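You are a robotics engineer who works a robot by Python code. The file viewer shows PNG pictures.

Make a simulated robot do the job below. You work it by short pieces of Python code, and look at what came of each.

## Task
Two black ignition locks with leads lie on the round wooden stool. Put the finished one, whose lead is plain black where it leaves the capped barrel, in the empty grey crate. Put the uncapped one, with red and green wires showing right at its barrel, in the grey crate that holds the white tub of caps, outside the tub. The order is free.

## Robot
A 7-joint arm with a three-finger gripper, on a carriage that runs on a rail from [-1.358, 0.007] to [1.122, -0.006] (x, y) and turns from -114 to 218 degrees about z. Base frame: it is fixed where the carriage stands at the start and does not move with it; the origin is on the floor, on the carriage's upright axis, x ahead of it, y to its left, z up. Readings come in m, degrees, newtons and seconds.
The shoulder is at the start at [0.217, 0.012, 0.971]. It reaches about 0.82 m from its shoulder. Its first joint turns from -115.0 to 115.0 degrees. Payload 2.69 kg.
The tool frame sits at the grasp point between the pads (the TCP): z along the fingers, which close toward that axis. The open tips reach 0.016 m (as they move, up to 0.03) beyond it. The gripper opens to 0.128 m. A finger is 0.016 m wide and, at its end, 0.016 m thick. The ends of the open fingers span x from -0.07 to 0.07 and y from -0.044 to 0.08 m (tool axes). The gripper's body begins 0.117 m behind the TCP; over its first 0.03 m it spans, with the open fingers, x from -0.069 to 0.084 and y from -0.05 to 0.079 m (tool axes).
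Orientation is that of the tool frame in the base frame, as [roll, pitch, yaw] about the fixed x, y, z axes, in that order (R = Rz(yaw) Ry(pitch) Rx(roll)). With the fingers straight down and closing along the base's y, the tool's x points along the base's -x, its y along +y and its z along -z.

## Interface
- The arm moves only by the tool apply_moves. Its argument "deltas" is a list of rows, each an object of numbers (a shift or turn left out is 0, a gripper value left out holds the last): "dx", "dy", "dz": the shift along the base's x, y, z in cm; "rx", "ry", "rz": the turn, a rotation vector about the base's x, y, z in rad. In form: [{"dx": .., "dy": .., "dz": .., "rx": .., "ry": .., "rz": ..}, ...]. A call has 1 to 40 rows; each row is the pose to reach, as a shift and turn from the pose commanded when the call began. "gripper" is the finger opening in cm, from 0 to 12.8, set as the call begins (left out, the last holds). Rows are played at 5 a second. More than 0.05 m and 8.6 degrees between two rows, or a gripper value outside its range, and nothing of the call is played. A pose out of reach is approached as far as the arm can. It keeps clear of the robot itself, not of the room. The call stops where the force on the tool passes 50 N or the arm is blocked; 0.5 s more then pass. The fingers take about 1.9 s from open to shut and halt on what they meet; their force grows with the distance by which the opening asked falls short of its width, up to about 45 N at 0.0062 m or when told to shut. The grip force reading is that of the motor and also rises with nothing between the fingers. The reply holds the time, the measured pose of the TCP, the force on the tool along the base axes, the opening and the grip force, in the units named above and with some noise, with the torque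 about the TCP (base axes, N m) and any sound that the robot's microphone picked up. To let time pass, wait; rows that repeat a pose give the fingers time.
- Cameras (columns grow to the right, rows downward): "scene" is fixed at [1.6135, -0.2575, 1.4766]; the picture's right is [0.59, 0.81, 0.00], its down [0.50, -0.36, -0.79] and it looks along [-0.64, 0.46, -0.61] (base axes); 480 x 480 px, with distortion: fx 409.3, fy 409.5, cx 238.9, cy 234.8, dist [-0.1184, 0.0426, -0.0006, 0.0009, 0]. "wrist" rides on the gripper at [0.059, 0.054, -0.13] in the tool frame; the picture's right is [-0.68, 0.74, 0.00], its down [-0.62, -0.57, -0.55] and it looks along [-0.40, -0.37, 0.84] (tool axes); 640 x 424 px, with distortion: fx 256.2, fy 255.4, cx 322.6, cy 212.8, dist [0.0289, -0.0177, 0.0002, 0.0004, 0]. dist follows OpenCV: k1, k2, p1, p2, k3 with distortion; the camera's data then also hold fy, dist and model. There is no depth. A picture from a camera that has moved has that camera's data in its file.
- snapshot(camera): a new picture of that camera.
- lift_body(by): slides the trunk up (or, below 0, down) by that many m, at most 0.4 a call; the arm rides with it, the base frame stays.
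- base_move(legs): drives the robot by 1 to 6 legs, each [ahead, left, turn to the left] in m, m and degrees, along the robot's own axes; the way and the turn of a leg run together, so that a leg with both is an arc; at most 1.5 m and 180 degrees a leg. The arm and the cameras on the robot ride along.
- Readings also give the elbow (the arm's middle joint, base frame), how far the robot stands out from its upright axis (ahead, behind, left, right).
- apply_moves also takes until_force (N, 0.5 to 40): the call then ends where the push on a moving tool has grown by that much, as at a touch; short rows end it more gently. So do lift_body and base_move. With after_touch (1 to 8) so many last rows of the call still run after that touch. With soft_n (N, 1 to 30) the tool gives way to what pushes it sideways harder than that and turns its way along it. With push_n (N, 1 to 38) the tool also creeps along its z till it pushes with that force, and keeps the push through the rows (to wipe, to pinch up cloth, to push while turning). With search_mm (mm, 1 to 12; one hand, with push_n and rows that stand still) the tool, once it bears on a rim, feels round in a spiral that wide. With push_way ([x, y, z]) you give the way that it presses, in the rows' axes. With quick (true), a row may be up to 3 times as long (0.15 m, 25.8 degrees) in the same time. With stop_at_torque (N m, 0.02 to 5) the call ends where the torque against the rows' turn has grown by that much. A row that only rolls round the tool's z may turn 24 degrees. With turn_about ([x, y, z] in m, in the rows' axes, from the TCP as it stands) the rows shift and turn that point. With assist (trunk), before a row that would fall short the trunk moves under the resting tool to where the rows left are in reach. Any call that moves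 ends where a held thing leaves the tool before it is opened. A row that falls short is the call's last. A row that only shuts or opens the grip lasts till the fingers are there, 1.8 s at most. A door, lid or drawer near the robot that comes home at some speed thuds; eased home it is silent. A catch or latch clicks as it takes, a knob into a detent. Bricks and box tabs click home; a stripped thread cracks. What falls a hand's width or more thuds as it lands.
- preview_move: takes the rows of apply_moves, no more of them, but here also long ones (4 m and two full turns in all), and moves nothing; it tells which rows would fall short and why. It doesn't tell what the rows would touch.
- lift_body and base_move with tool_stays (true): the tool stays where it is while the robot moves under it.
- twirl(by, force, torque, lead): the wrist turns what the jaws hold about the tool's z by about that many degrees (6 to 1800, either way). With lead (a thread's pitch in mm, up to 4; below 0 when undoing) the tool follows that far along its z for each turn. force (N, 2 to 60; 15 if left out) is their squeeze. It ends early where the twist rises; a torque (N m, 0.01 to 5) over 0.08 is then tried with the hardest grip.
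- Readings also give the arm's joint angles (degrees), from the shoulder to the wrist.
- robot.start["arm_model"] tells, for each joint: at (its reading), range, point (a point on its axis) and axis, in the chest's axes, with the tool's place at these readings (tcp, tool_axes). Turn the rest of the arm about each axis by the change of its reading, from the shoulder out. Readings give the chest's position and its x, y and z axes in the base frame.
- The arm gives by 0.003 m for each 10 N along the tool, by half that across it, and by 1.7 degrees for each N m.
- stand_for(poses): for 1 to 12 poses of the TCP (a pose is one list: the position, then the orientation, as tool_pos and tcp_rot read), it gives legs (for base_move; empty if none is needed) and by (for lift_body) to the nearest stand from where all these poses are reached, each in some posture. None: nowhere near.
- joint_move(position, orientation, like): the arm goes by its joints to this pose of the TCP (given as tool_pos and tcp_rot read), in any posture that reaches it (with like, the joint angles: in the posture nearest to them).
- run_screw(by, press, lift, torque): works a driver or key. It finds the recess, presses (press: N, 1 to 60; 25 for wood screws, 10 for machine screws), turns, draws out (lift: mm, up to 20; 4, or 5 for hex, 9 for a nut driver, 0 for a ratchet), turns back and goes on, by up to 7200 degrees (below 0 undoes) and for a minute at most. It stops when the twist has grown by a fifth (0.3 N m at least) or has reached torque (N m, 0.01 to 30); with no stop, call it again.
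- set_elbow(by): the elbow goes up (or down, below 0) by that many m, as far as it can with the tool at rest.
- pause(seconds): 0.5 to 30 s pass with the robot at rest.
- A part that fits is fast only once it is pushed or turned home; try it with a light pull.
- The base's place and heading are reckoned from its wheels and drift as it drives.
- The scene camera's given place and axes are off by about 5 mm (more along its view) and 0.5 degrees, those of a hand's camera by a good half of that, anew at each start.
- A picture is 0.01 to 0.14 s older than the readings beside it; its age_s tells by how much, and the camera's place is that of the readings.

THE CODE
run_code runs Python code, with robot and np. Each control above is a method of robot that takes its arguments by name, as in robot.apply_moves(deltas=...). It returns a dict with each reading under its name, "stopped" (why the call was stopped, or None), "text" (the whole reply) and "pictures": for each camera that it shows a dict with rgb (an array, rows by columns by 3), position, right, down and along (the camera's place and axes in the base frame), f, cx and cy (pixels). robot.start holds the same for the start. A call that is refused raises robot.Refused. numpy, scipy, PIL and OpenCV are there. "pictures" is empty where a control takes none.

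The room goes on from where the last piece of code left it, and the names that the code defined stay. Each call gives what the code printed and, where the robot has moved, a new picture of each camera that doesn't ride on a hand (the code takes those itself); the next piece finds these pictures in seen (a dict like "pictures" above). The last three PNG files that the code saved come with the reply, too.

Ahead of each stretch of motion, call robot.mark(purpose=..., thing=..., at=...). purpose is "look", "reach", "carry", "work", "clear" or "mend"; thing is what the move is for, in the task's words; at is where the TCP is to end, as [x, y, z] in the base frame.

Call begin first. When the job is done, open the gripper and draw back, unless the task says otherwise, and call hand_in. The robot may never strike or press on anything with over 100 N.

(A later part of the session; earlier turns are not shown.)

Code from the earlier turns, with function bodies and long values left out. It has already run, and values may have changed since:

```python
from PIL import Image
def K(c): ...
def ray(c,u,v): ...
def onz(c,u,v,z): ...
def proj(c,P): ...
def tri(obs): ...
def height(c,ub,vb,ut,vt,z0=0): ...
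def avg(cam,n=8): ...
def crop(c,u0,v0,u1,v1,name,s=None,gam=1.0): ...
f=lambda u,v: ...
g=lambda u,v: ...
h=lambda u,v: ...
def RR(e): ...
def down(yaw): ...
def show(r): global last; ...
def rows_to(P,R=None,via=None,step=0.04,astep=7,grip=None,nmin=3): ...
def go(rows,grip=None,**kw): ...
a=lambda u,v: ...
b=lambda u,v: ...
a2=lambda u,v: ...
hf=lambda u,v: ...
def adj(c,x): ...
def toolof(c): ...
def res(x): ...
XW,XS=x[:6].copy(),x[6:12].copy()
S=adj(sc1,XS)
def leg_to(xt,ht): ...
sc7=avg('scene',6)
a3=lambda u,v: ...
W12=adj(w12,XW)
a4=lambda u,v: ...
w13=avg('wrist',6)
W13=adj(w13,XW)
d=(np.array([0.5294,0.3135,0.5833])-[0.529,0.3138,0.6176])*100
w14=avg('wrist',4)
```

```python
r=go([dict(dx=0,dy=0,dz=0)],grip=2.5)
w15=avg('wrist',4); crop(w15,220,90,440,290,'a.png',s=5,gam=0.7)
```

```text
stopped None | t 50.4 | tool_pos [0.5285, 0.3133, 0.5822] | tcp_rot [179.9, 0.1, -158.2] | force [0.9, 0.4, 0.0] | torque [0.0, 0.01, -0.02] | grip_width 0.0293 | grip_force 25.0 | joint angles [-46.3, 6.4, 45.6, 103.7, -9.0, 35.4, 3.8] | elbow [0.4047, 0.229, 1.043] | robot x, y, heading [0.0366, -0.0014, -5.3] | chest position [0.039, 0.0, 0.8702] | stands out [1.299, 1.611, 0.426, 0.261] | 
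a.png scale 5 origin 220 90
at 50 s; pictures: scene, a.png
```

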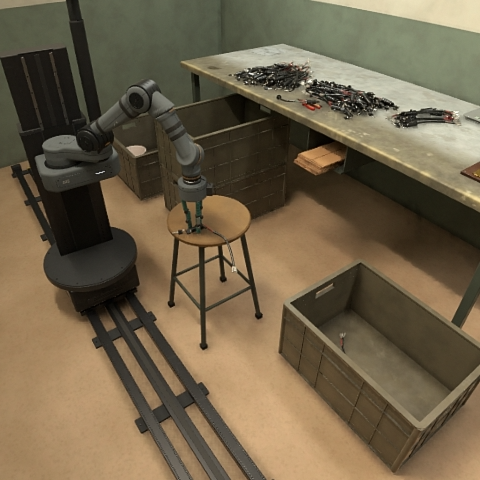

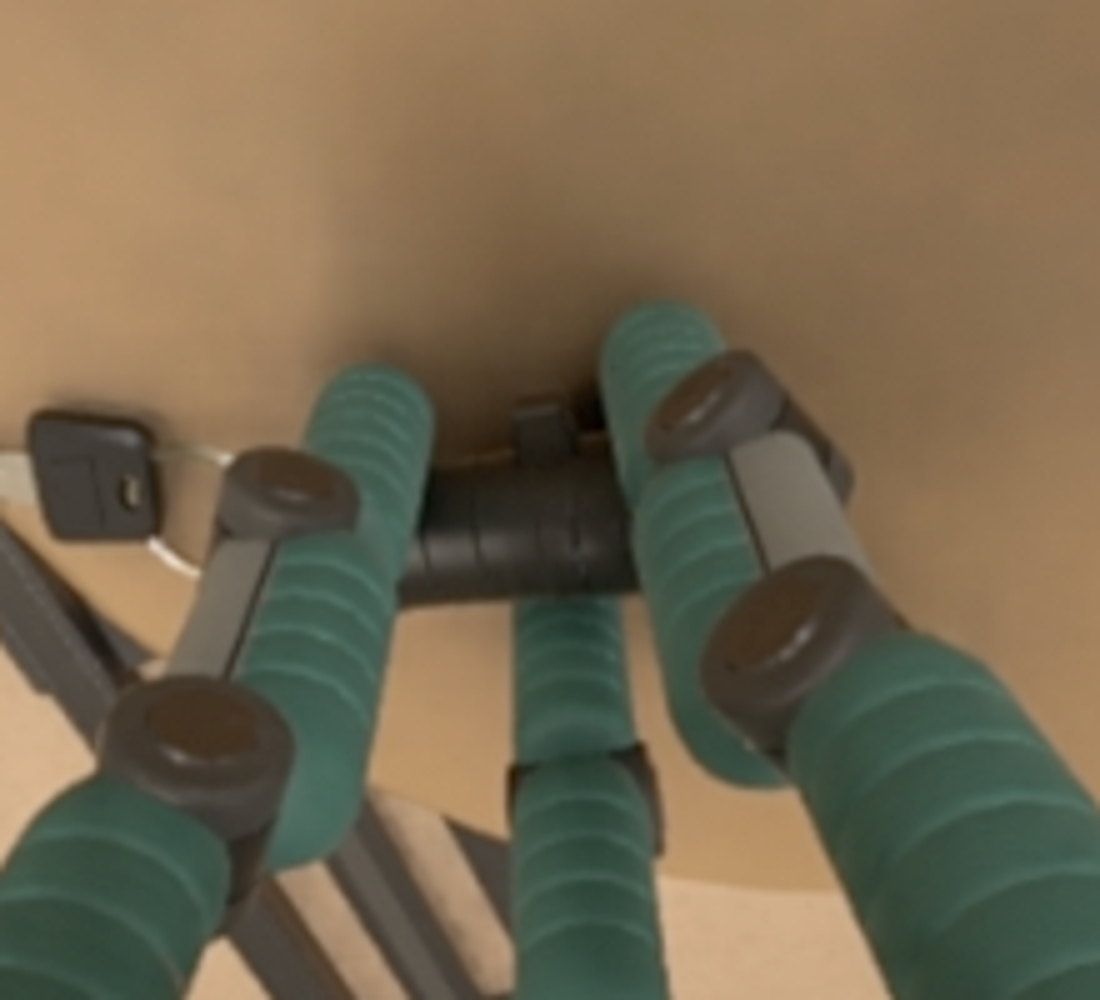

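```python
robot.mark(purpose='carry',thing='uncapped ignition lock',at=[-0.87,0.70,0.085])
rows=rows_to([0.5285,0.3133,0.87],step=0.035)
pv=robot.preview_move(deltas=rows)['text'];print(pv)
if 'every row' in pv:
    r=go(rows)
w16=avg('wrist',4); sc16=avg('scene',8)
crop(w16,0,0,640,424,'a.png',s=2); crop(sc16,130,90,290,250,'b.png',gam=0.7); crop(sc7,90,100,190,210,'c.png',gam=0.7,s=10)
```

```text
every row is in reach
stopped None | t 53.0 | tool_pos [0.5302, 0.315, 0.8709] | tcp_rot [179.9, 0.0, -158.2] | force [-0.3, 0.0, -0.3] | torque [-0.01, 0.04, -0.03] | grip_width 0.0293 | grip_force 23.6 | joint angles [-41.0, -1.2, 23.3, 67.8, -34.4, 107.8, -19.3] | elbow [0.3413, 0.177, 1.1149] | robot x, y, heading [0.0366, -0.0014, -5.3] | chest position [0.0391, 0.0, 0.8702] | stands out [1.299, 1.611, 0.426, 0.261] | 
a.png scale 2 origin 0 0
b.png scale 6 origin 130 90
c.png scale 10 origin 90 100
at 54 s; pictures: scene, a.png, b.png, c.png
```

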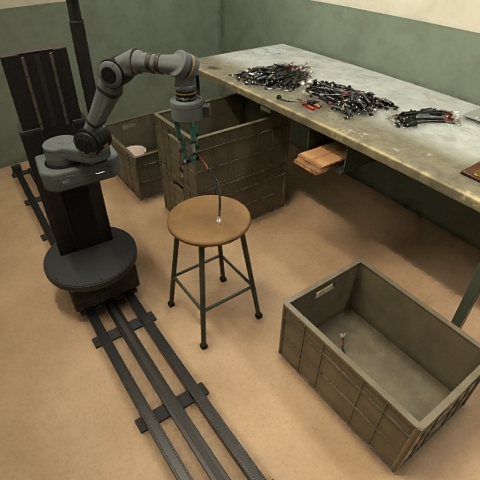

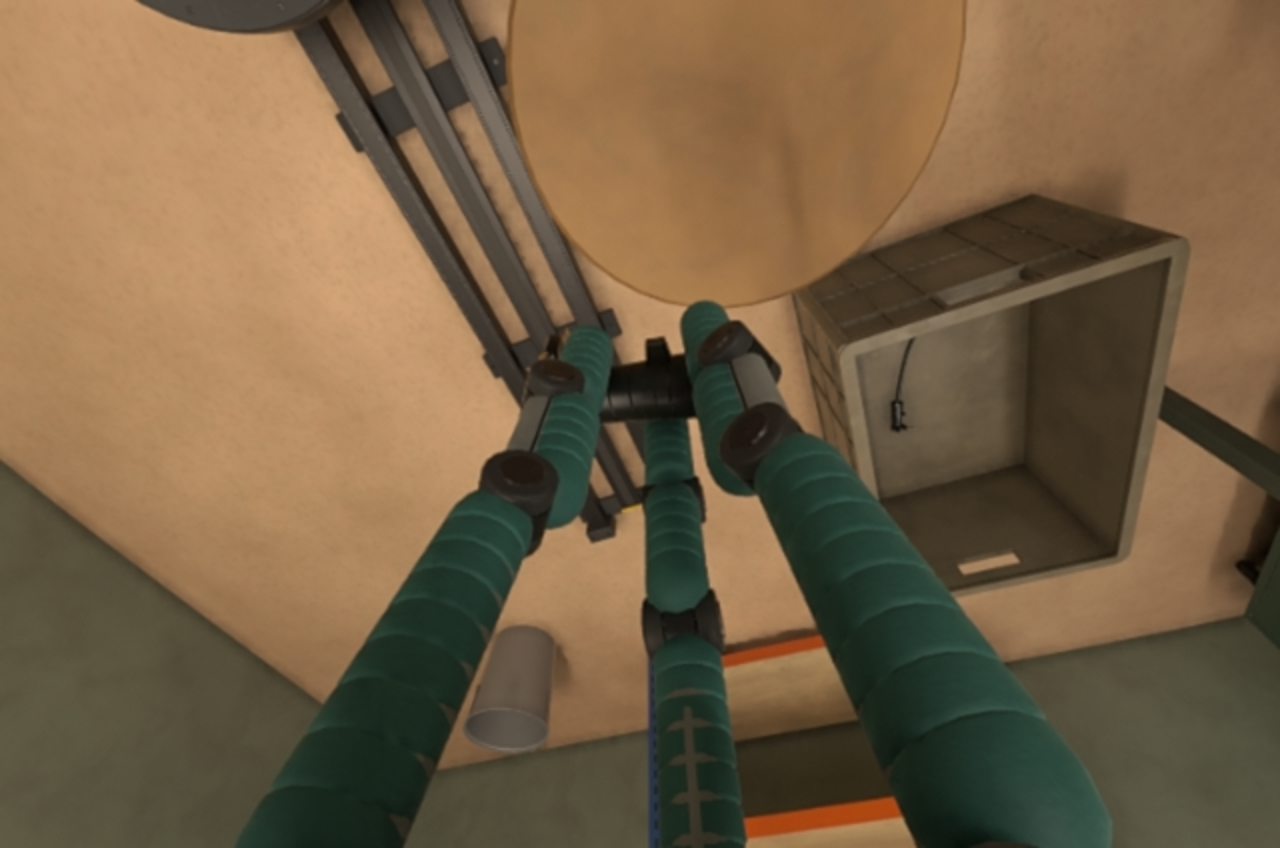

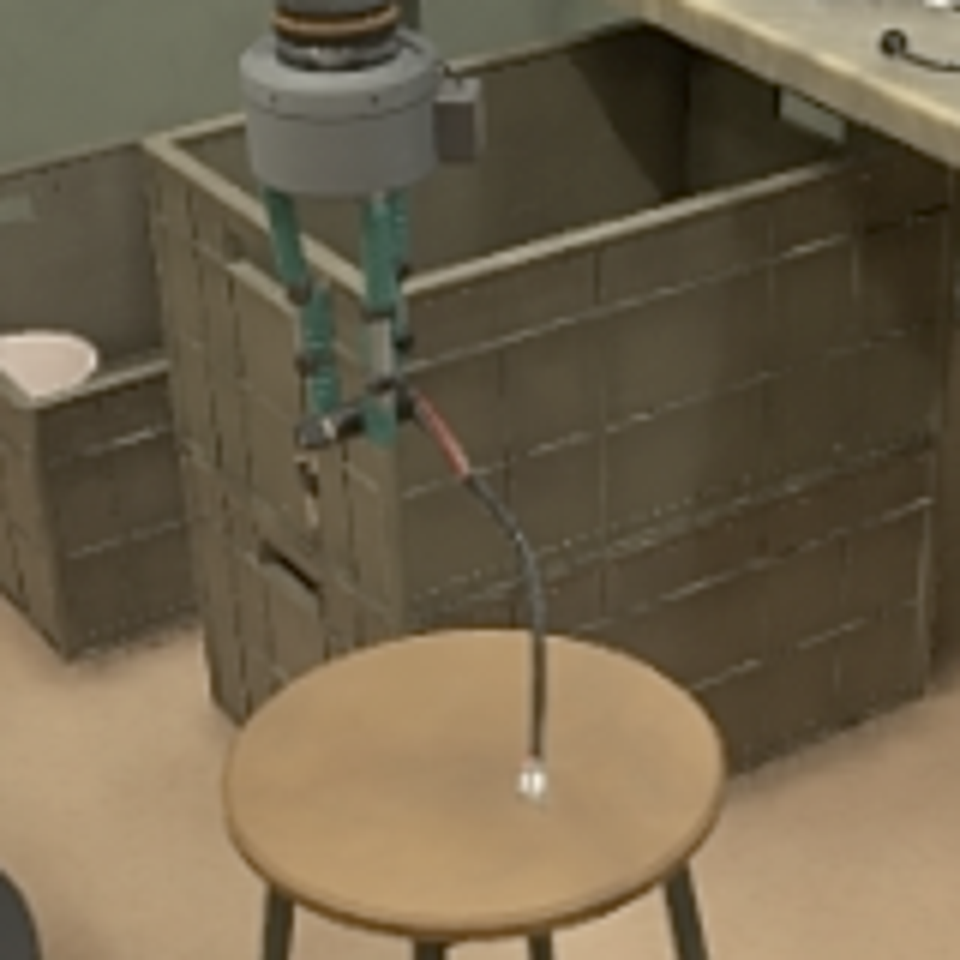

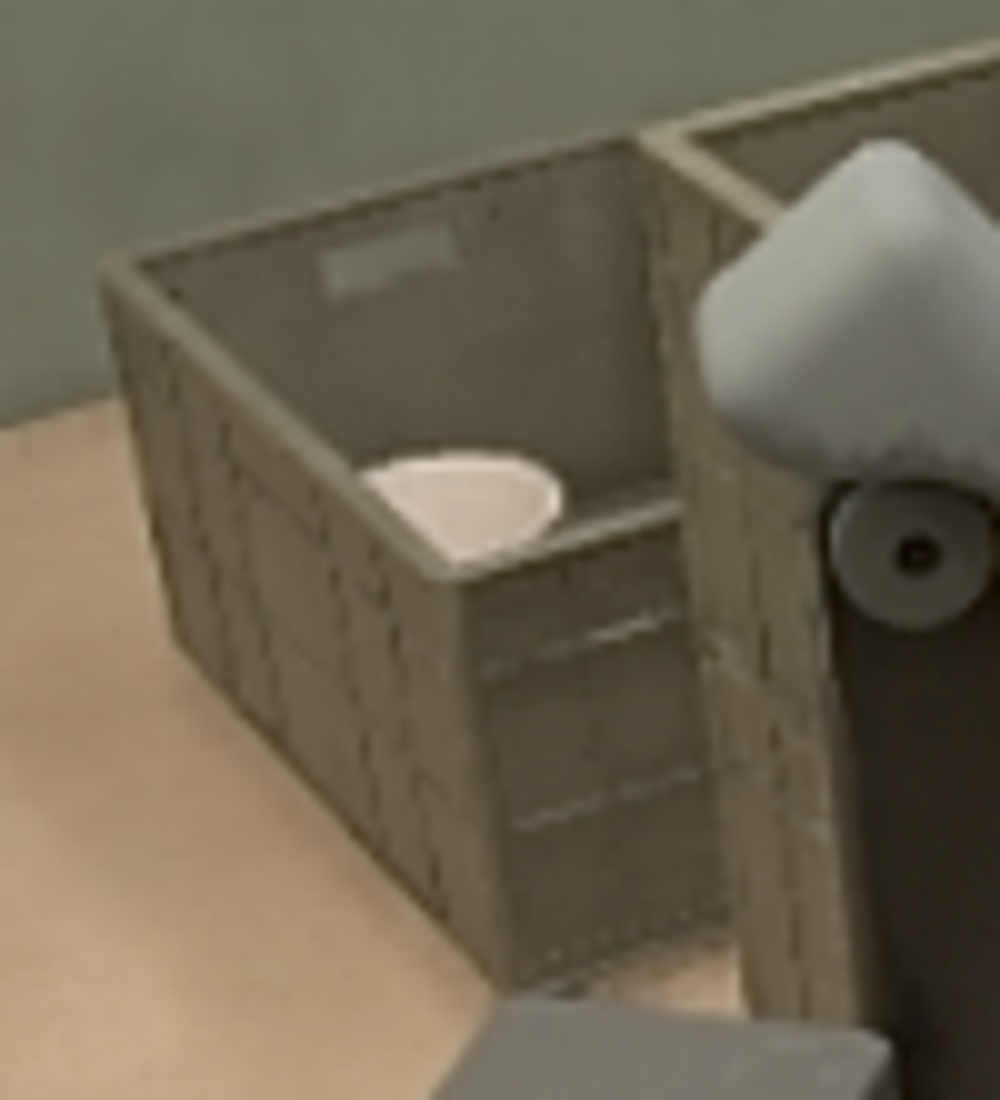

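```python
d=ray(S,130+533/6-.5,90+800/6-.5)
for yy in (.32,.335,.35):
    T=S['position']+d*(yy-S['position'][1])/d[1];print(T,np.linalg.norm(T-[.538,.34,.855]))
T=S['position']+d*(.335-S['position'][1])/d[1]
rel=T[:2]-[.039,0]
for u in np.linspace(0,1,9):
    th=np.radians(58*u);Rm=np.array([[np.cos(th),-np.sin(th)],[np.sin(th),np.cos(th)]]);print(round(u,2),Rm@rel+[.039-.84*u,0])
```

```text
[0.6801 0.32   0.6738] 0.23109286005629442
[0.6559 0.335  0.653 ] 0.23395283149868373
[0.6317 0.35   0.6321] 0.24197101008824348
0.0 [0.6559 0.335 ]
0.12 [0.5037 0.4102]
0.25 [0.3424 0.4788]
0.38 [0.1728 0.5397]
0.5 [-0.0039  0.5921]
0.62 [-0.1866  0.6349]
0.75 [-0.3741  0.6676]
0.88 [-0.5651  0.6897]
1.0 [-0.7582  0.7007]
at 54 s; pictures: none, as the robot has not moved
```

```python
robot.mark(purpose='carry',thing='uncapped ignition lock',at=[-0.81,0.685,0.085])
r=robot.base_move(legs=[leg_to(-0.87,19),[0,0,30]]);show(r)
w17=avg('wrist',6); sc17=avg('scene',8)
crop(w17,0,0,640,424,'a.png',s=2,gam=.8); crop(sc17,0,0,240,240,'b.png',gam=0.7)
```

```text
stopped None | t 59.7 | tool_pos [-0.8331, 0.5869, 0.8708] | tcp_rot [-180.0, 0.2, -103.5] | force [0.0, 0.2, -0.6] | torque [-0.03, 0.01, 0.01] | grip_width 0.0293 | grip_force 24.2 | joint angles [-41.1, -1.2, 23.3, 67.8, -34.5, 107.7, -19.1] | elbow [-0.8289, 0.3526, 1.1211] | robot x, y, heading [-0.8615, 0.0068, 49.5] | chest position [-0.861, 0.0051, 0.869] | stands out [1.51, 0.55, 0.618, 1.752] | 
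a.png scale 2 origin 0 0
b.png scale 4 origin 0 0
at 60 s; pictures: scene, a.png, b.png
```

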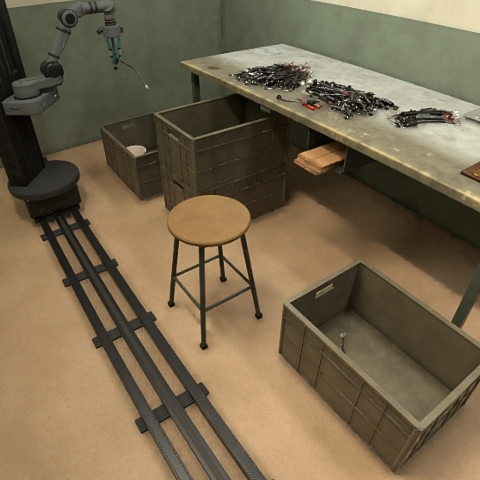

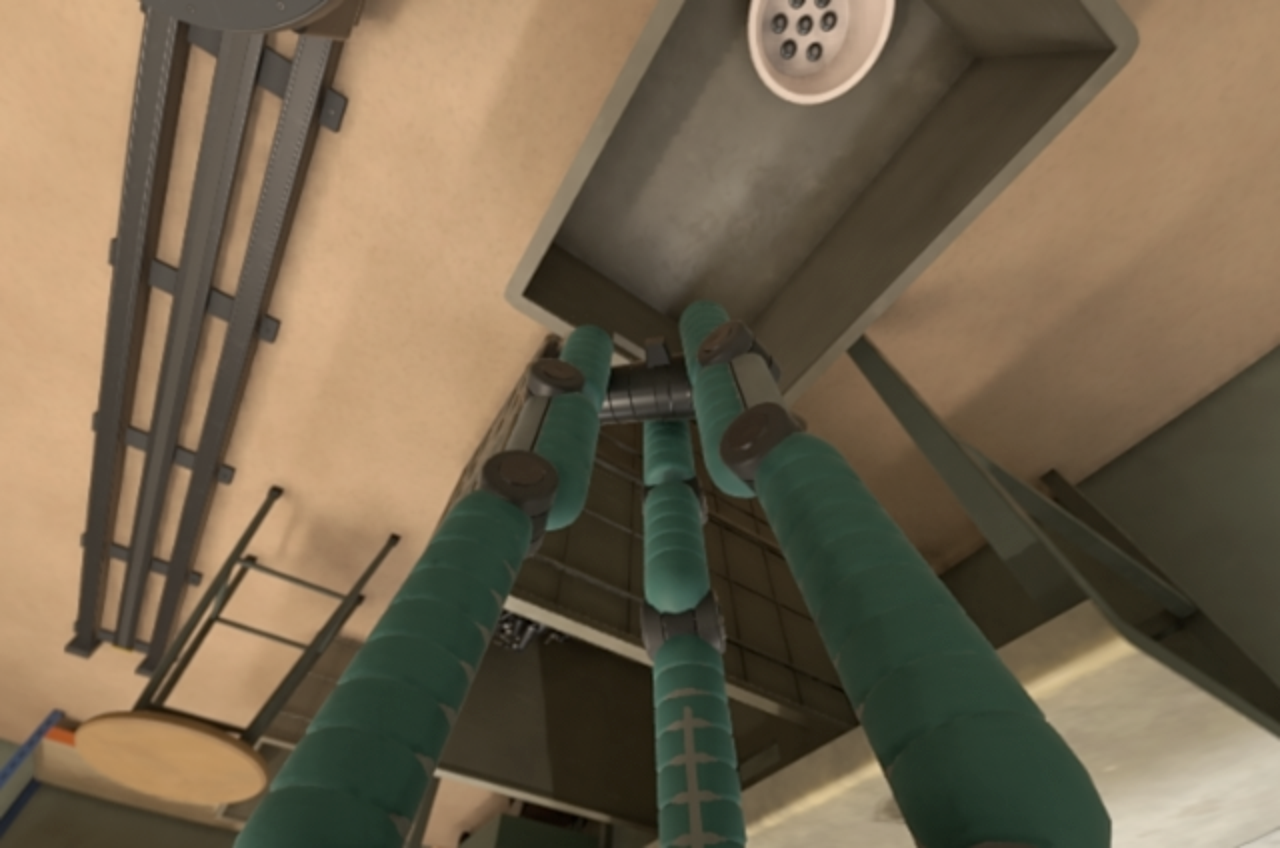

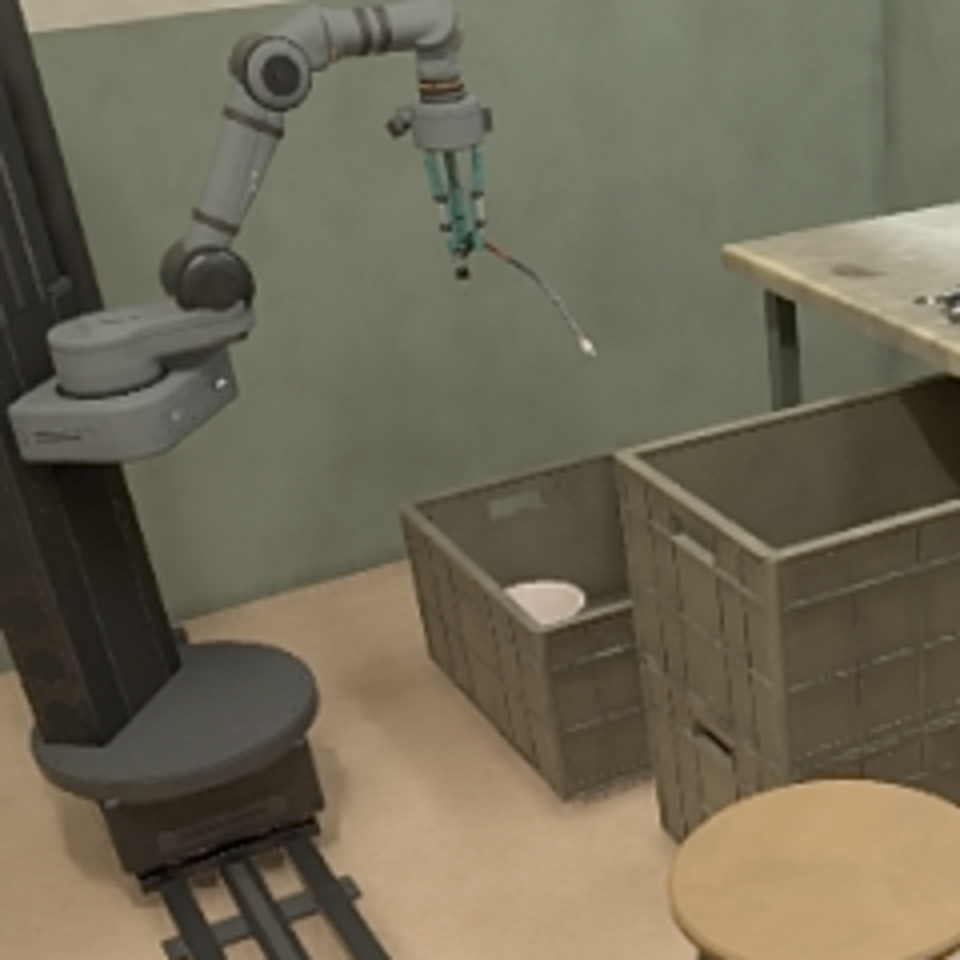

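```python
W17=adj(w17,XW)
print('rim',[onz(W17,*hf(*q),.32) for q in [(522,296),(1117,48),(686,0),(785,392)]])
print('floor',[onz(W17,*hf(*q),.04) for q in [(975,57),(555,245),(760,315)]])
for z in (.13,.16):print('tub',[onz(W17,*hf(*q),z) for q in [(748,30),(765,83),(805,104),(860,82),(895,10)]])
# lead tip from two scene views, in the tool frame
def intool(c,wc):
    p,R=toolof(wc);c=dict(c);c['position']=R.T@(c['position']-p)
    for k in('right','down','along'):c[k]=R.T@c[k]
    return c
Tt,e=tri([(intool(S,w16),130+533/6-.5,90+800/6-.5),(intool(S,w17),594/4-.5,355/4-.5)]);p,R=toolof(w17);print(R@Tt,e)
print(proj(S,p)*4)
```

```text
rim [array([-0.6084,  0.5328,  0.32  ]), array([-1.2079,  0.94  ,  0.32  ]), array([-0.9827,  0.5345,  0.32  ]), array([-0.6951,  0.9327,  0.32  ])]
floor [array([-1.2066,  0.9347,  0.04  ]), array([-0.6097,  0.5366,  0.04  ]), array([-0.715 ,  0.9341,  0.04  ])]
tub [array([-1.0277,  0.62  ,  0.13  ]), array([-0.9956,  0.6781,  0.13  ]), array([-1.0084,  0.7423,  0.13  ]), array([-1.0701,  0.7882,  0.13  ]), array([-1.1513,  0.7675,  0.13  ])]
tub [array([-1.0232,  0.6173,  0.16  ]), array([-0.9922,  0.6734,  0.16  ]), array([-1.0045,  0.7354,  0.16  ]), array([-1.0641,  0.7797,  0.16  ]), array([-1.1426,  0.7598,  0.16  ])]
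[ 0.1031  0.1349 -0.1872] [array([0.5, 1.6]), array([-0.7, -0.7])]
[[461.3511 226.653 ]]
at 60 s; pictures: none, as the robot has not moved
```

```python
robot.mark(purpose='carry',thing='uncapped ignition lock',at=[-0.84,0.677,0.072])
rows=rows_to([-0.815,0.655,0.445],down(256.5),via=[[-0.815,0.655,0.75]])
pv=robot.preview_move(deltas=rows)['text'];print(pv)
if 'every row' in pv:
    r=go(rows)
    if not r['stopped']:
        r=robot.lift_body(by=-0.315);show(r)
w18=avg('wrist',6); sc18=avg('scene',8)
crop(w18,0,0,640,424,'a.png',s=2,gam=.8); crop(sc18,0,60,200,240,'b.png',gam=0.7)
```

```text
every row is in reach
stopped None | t 63.1 | tool_pos [-0.8163, 0.6552, 0.4438] | tcp_rot [180.0, 0.3, -103.5] | force [0.1, -0.2, -0.2] | torque [0.0, 0.04, 0.02] | grip_width 0.0293 | grip_force 25.0 | joint angles [-40.6, 0.8, 77.5, 68.5, -10.0, 39.1, 2.6] | elbow [-0.818, 0.4935, 0.8961] | robot x, y, heading [-0.8615, 0.0068, 49.5] | chest position [-0.8607, 0.0051, 0.869] | stands out [1.511, 0.55, 0.618, 1.751] | 
stopped None | t 67.2 | tool_pos [-0.8161, 0.6561, 0.1292] | tcp_rot [180.0, 0.2, -103.5] | force [0.9, 0.4, -1.1] | torque [-0.06, 0.02, -0.01] | grip_width 0.0293 | grip_force 24.6 | joint angles [-42.4, 3.2, 77.5, 68.4, -10.1, 39.5, 2.0] | elbow [-0.822, 0.4938, 0.5838] | robot x, y, heading [-0.8615, 0.0068, 49.5] | chest position [-0.8597, 0.0043, 0.5539] | stands out [1.511, 0.55, 0.618, 1.751] | 
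a.png scale 2 origin 0 0
b.png scale 5 origin 0 60
at 67 s; pictures: scene, a.png, b.png
```

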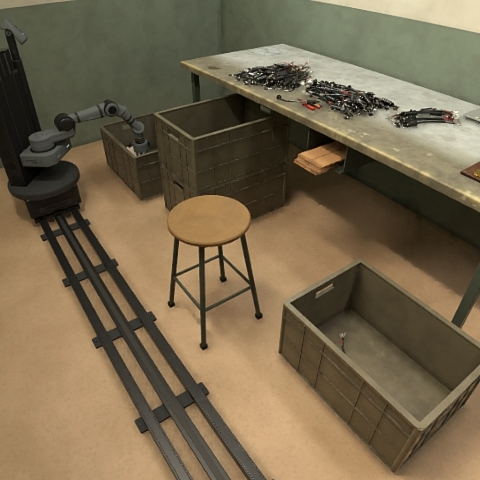

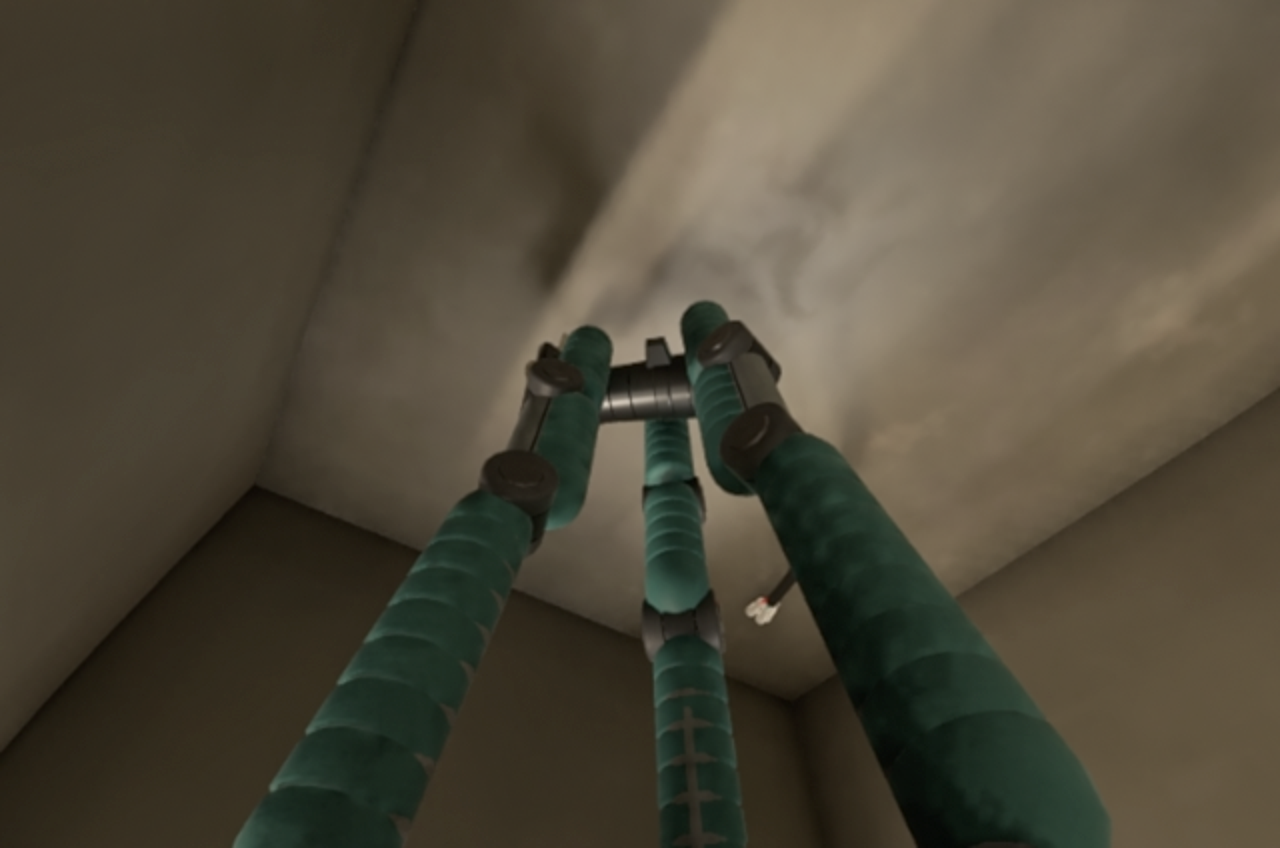

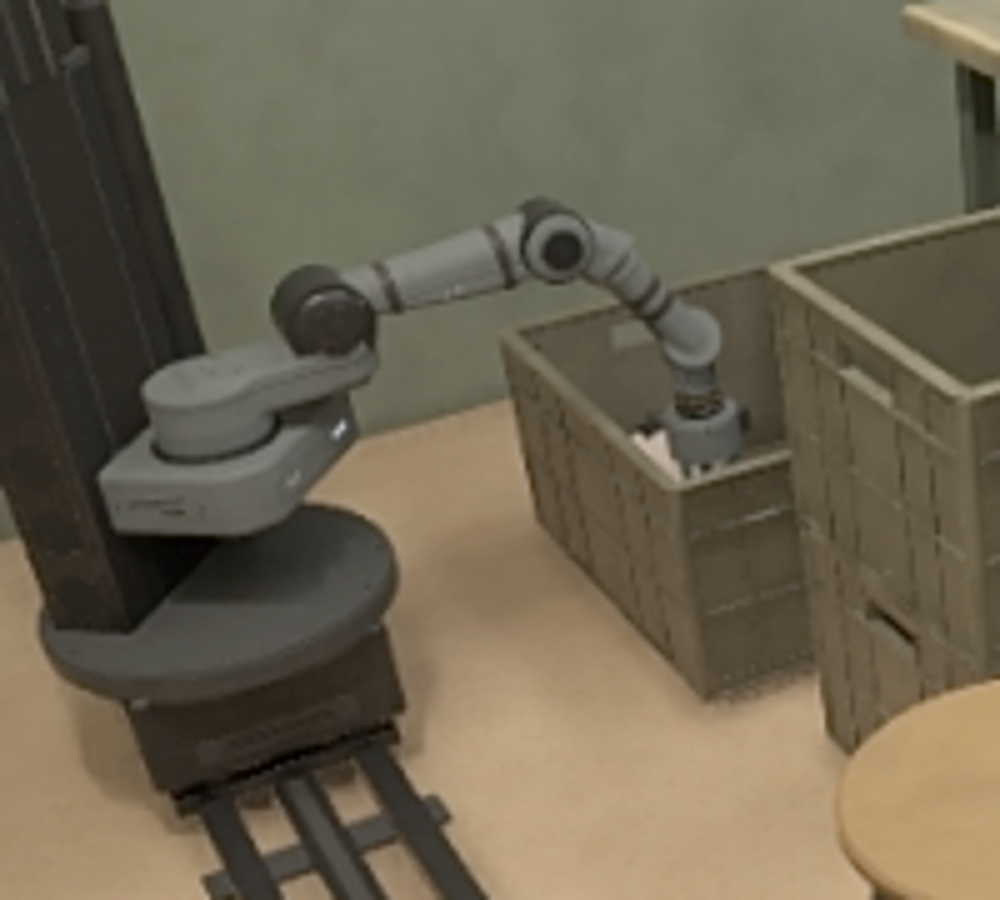

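```python
W18=adj(w18,XW);print(tri([(W17,*hf(555,245)),(W18,*hf(255,485))]))
rows=rows_to([-0.856,0.674,0.068],via=[[-0.82,0.658,0.11],[-0.852,0.673,0.095]],step=0.012)
pv=robot.preview_move(deltas=rows)['text'];print(pv)
if 'every row' in pv:
    r=go(rows,until_force=5)
w19=avg('wrist',6)
crop(w19,0,0,640,424,'a.png',s=2,gam=.8)
```

```text
(array([-0.6118,  0.5356,  0.0457]), [array([-0.2, -0.2]), array([0.9, 0.6])])
every row is in reach
stopped stopped in row 7: the force on the tool changed by as much as was asked; the commanded pose now lies on the row's line, as far along as the tool got | t 70.2 | tool_pos [-0.8441, 0.6694, 0.0923] | tcp_rot [180.0, 0.3, -103.5] | force [-0.4, 0.9, 0.3] | torque [0.01, -0.01, -0.03] | grip_width 0.0293 | grip_force 24.9 | joint angles [-43.7, 1.3, 87.4, 54.1, -11.5, 44.6, 3.7] | elbow [-0.8407, 0.4944, 0.5316] | robot x, y, heading [-0.8615, 0.0068, 49.5] | chest position [-0.8597, 0.0043, 0.5539] | stands out [1.511, 0.55, 0.618, 1.751] | 
a.png scale 2 origin 0 0
at 70 s; pictures: scene, a.png
```

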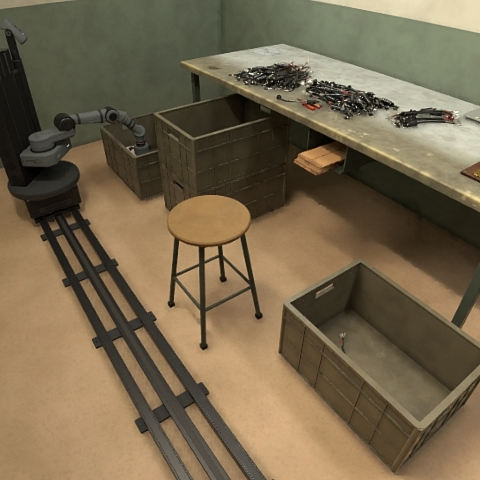

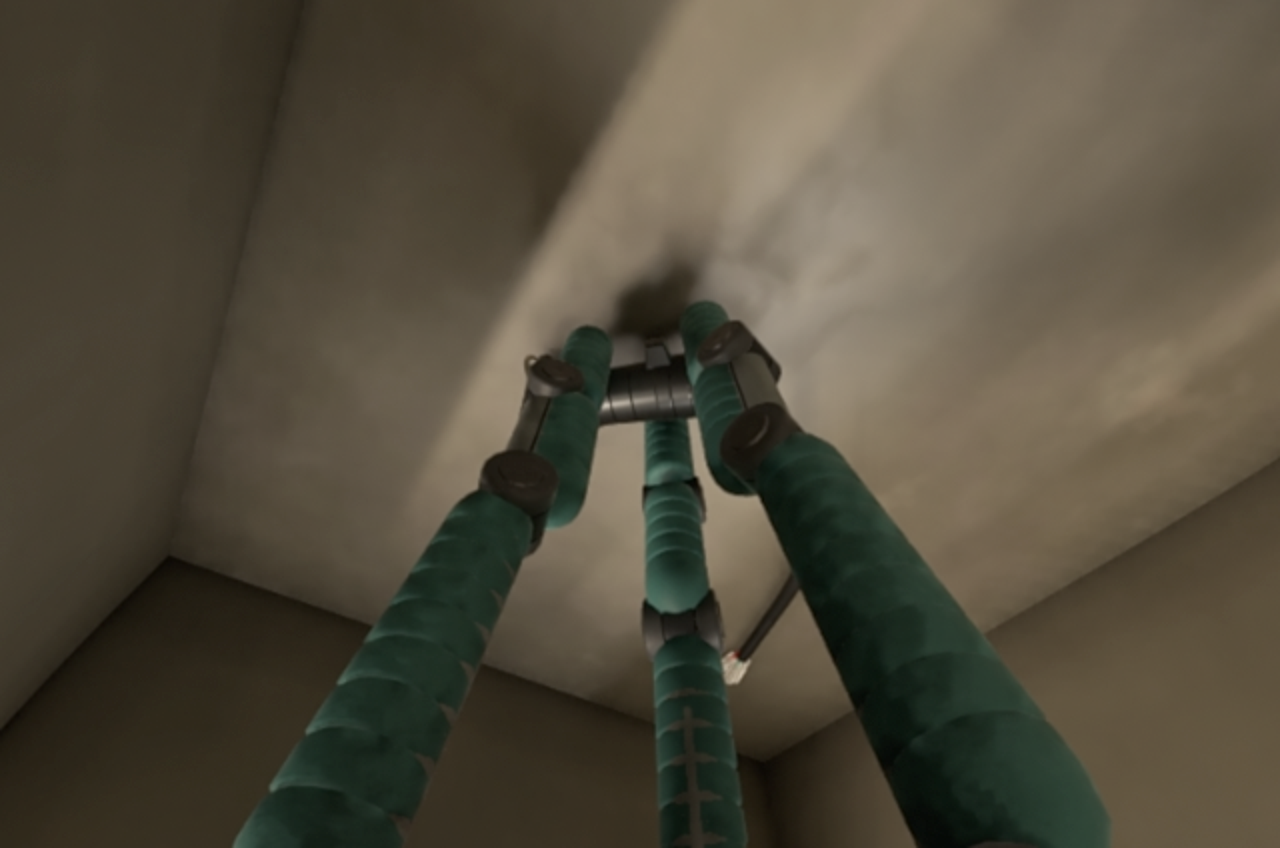

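```python
robot.mark(purpose='clear',thing='uncapped ignition lock',at=[-0.85,0.60,0.48])
r=go([dict(dz=0)],grip=7.0);print(r['text'][-120:])
w20=avg('wrist',4)
crop(w20,0,0,640,424,'a.png',s=2,gam=.8)
```

```text
stopped None | t 71.2 | tool_pos [-0.8441, 0.6693, 0.0923] | tcp_rot [180.0, 0.3, -103.6] | force [-0.4, -0.3, -1.0] | torque [0.0, -0.01, -0.02] | grip_width 0.0697 | grip_force 0.0 | joint angles [-43.7, 1.3, 87.4, 54.0, -11.6, 44.7, 3.7] | elbow [-0.8407, 0.4944, 0.5316] | robot x, y, heading [-0.8615, 0.0068, 49.5] | chest position [-0.8597, 0.0043, 0.554] | stands out [1.511, 0.55, 0.618, 1.751] | 
1]
chest position: [-0.8597, 0.0043, 0.554]
chest axes: [[0.6506, 0.7594, 0.0], [-0.7594, 0.6506, 0.0], [0.0, 0.0, 1.0]]
a.png scale 2 origin 0 0
at 71 s; pictures: scene, a.png
```

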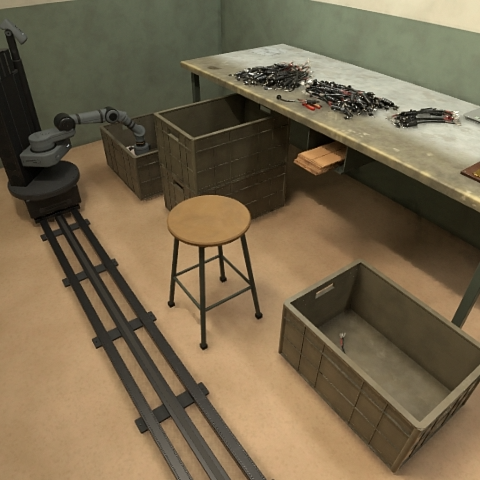

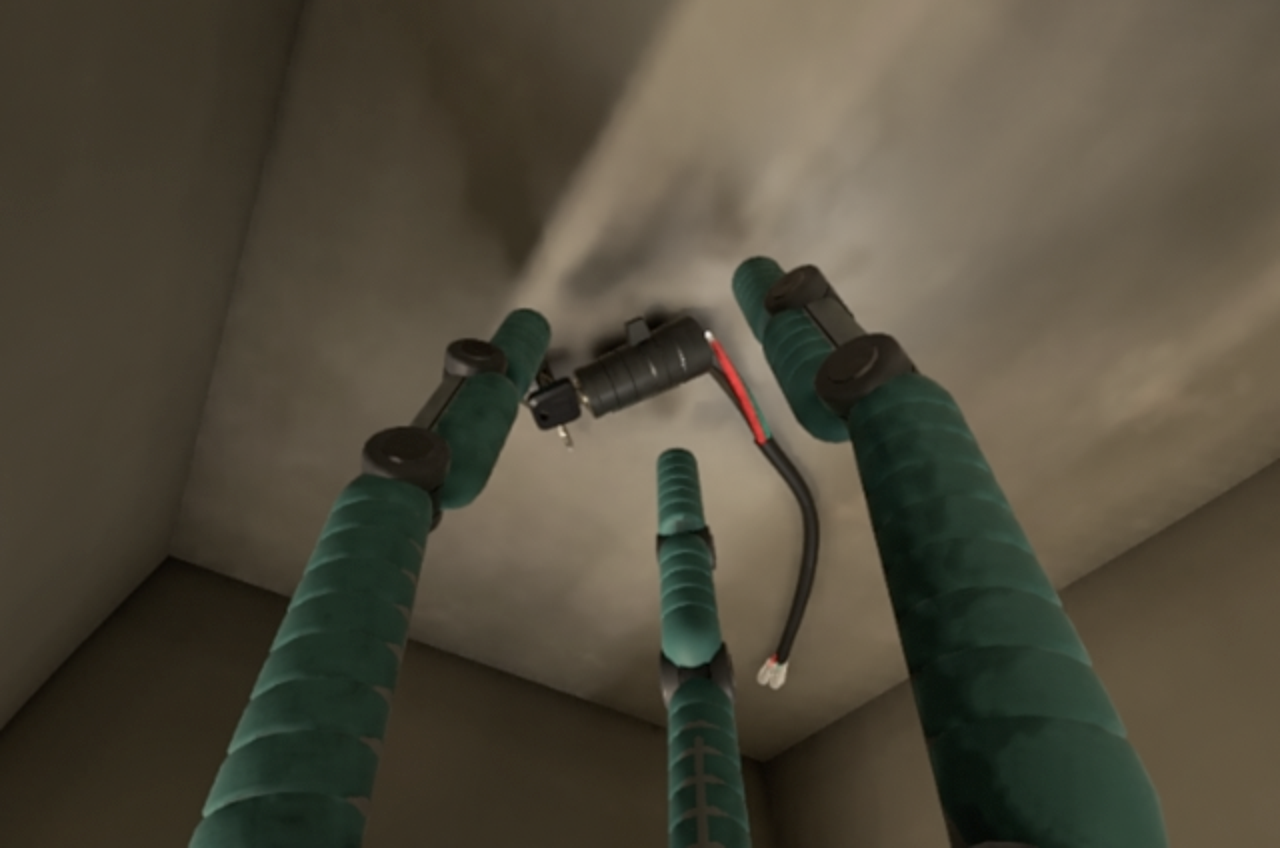

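```python
robot.mark(purpose='clear',thing='uncapped ignition lock',at=[-0.87,0.56,0.54])
rows=rows_to([-0.87,0.56,0.54],via=[[-0.844,0.669,0.36],[-0.844,0.669,0.48]])
pv=robot.preview_move(deltas=rows)['text'];print(pv)
if 'every row' in pv:
    r=go(rows)
w21=avg('wrist',4); sc21=avg('scene',8)
crop(w21,0,0,640,424,'a.png',s=2,gam=.8); crop(sc21,0,0,480,480,'b.png',gam=0.8)
Image.fromarray(np.hstack([sc7['rgb'][100:210,90:190],sc21['rgb'][100:210,90:190]])).resize((1200,660),Image.BICUBIC).save('c.png')
```

```text
every row is in reach
stopped None | t 74.6 | tool_pos [-0.8709, 0.5606, 0.5382] | tcp_rot [-179.9, 0.2, -103.6] | force [-0.3, 0.5, -1.1] | torque [0.02, -0.01, 0.03] | grip_width 0.0697 | grip_force 0.1 | joint angles [-42.6, -5.2, 17.6, 80.7, -30.0, 97.9, -9.0] | elbow [-0.8434, 0.3292, 0.8195] | robot x, y, heading [-0.8615, 0.0068, 49.5] | chest position [-0.8597, 0.0043, 0.5539] | stands out [1.511, 0.55, 0.618, 1.751] | 
a.png scale 2 origin 0 0
b.png scale 2 origin 0 0
at 75 s; pictures: scene, a.png, b.png, c.png
```

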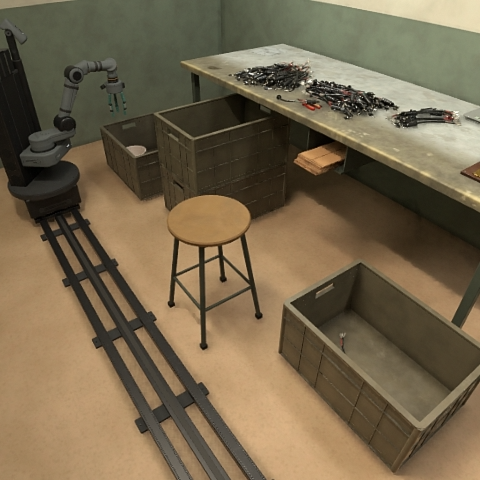

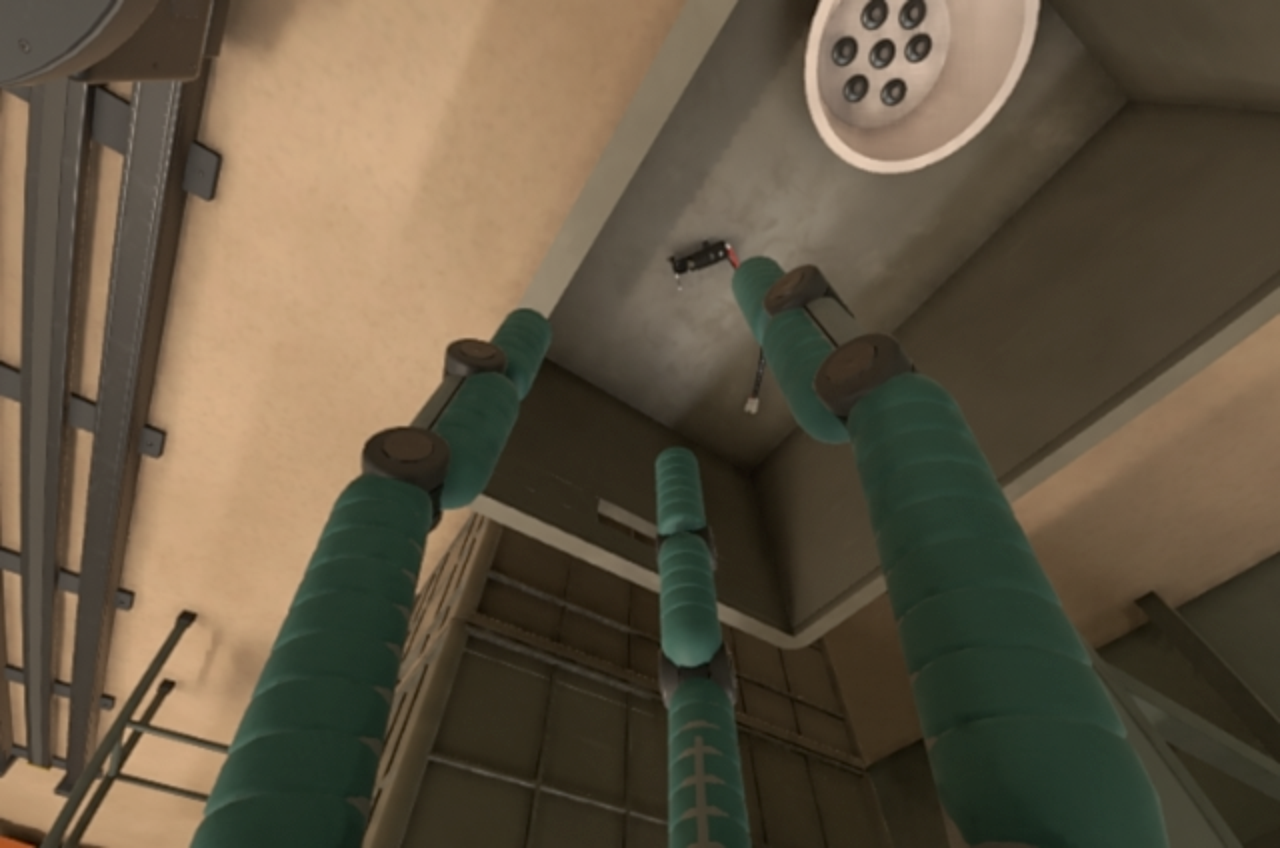

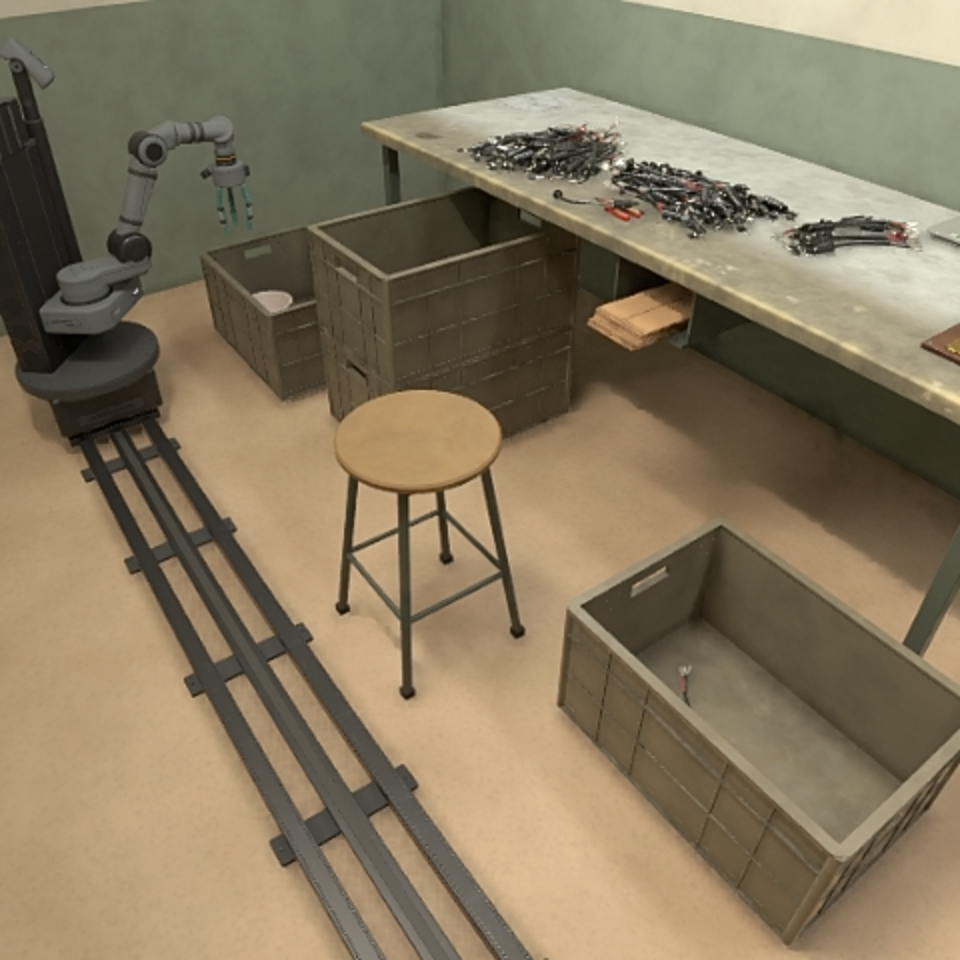

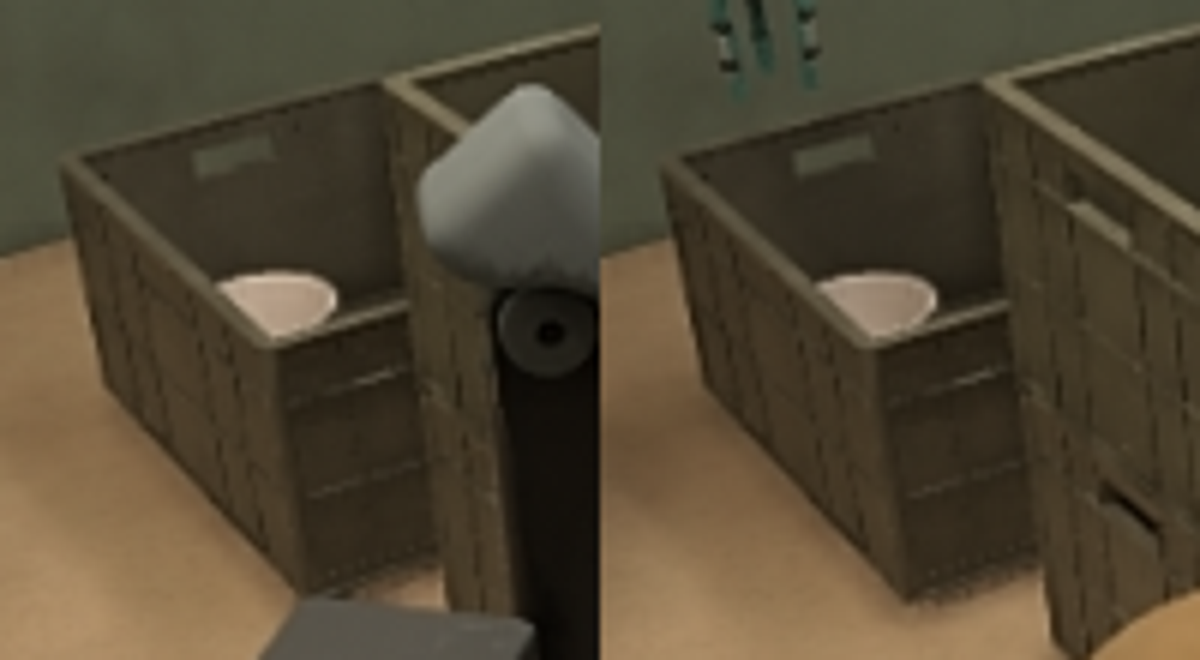

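Request:
hand_in()

```text
Handed in.
```

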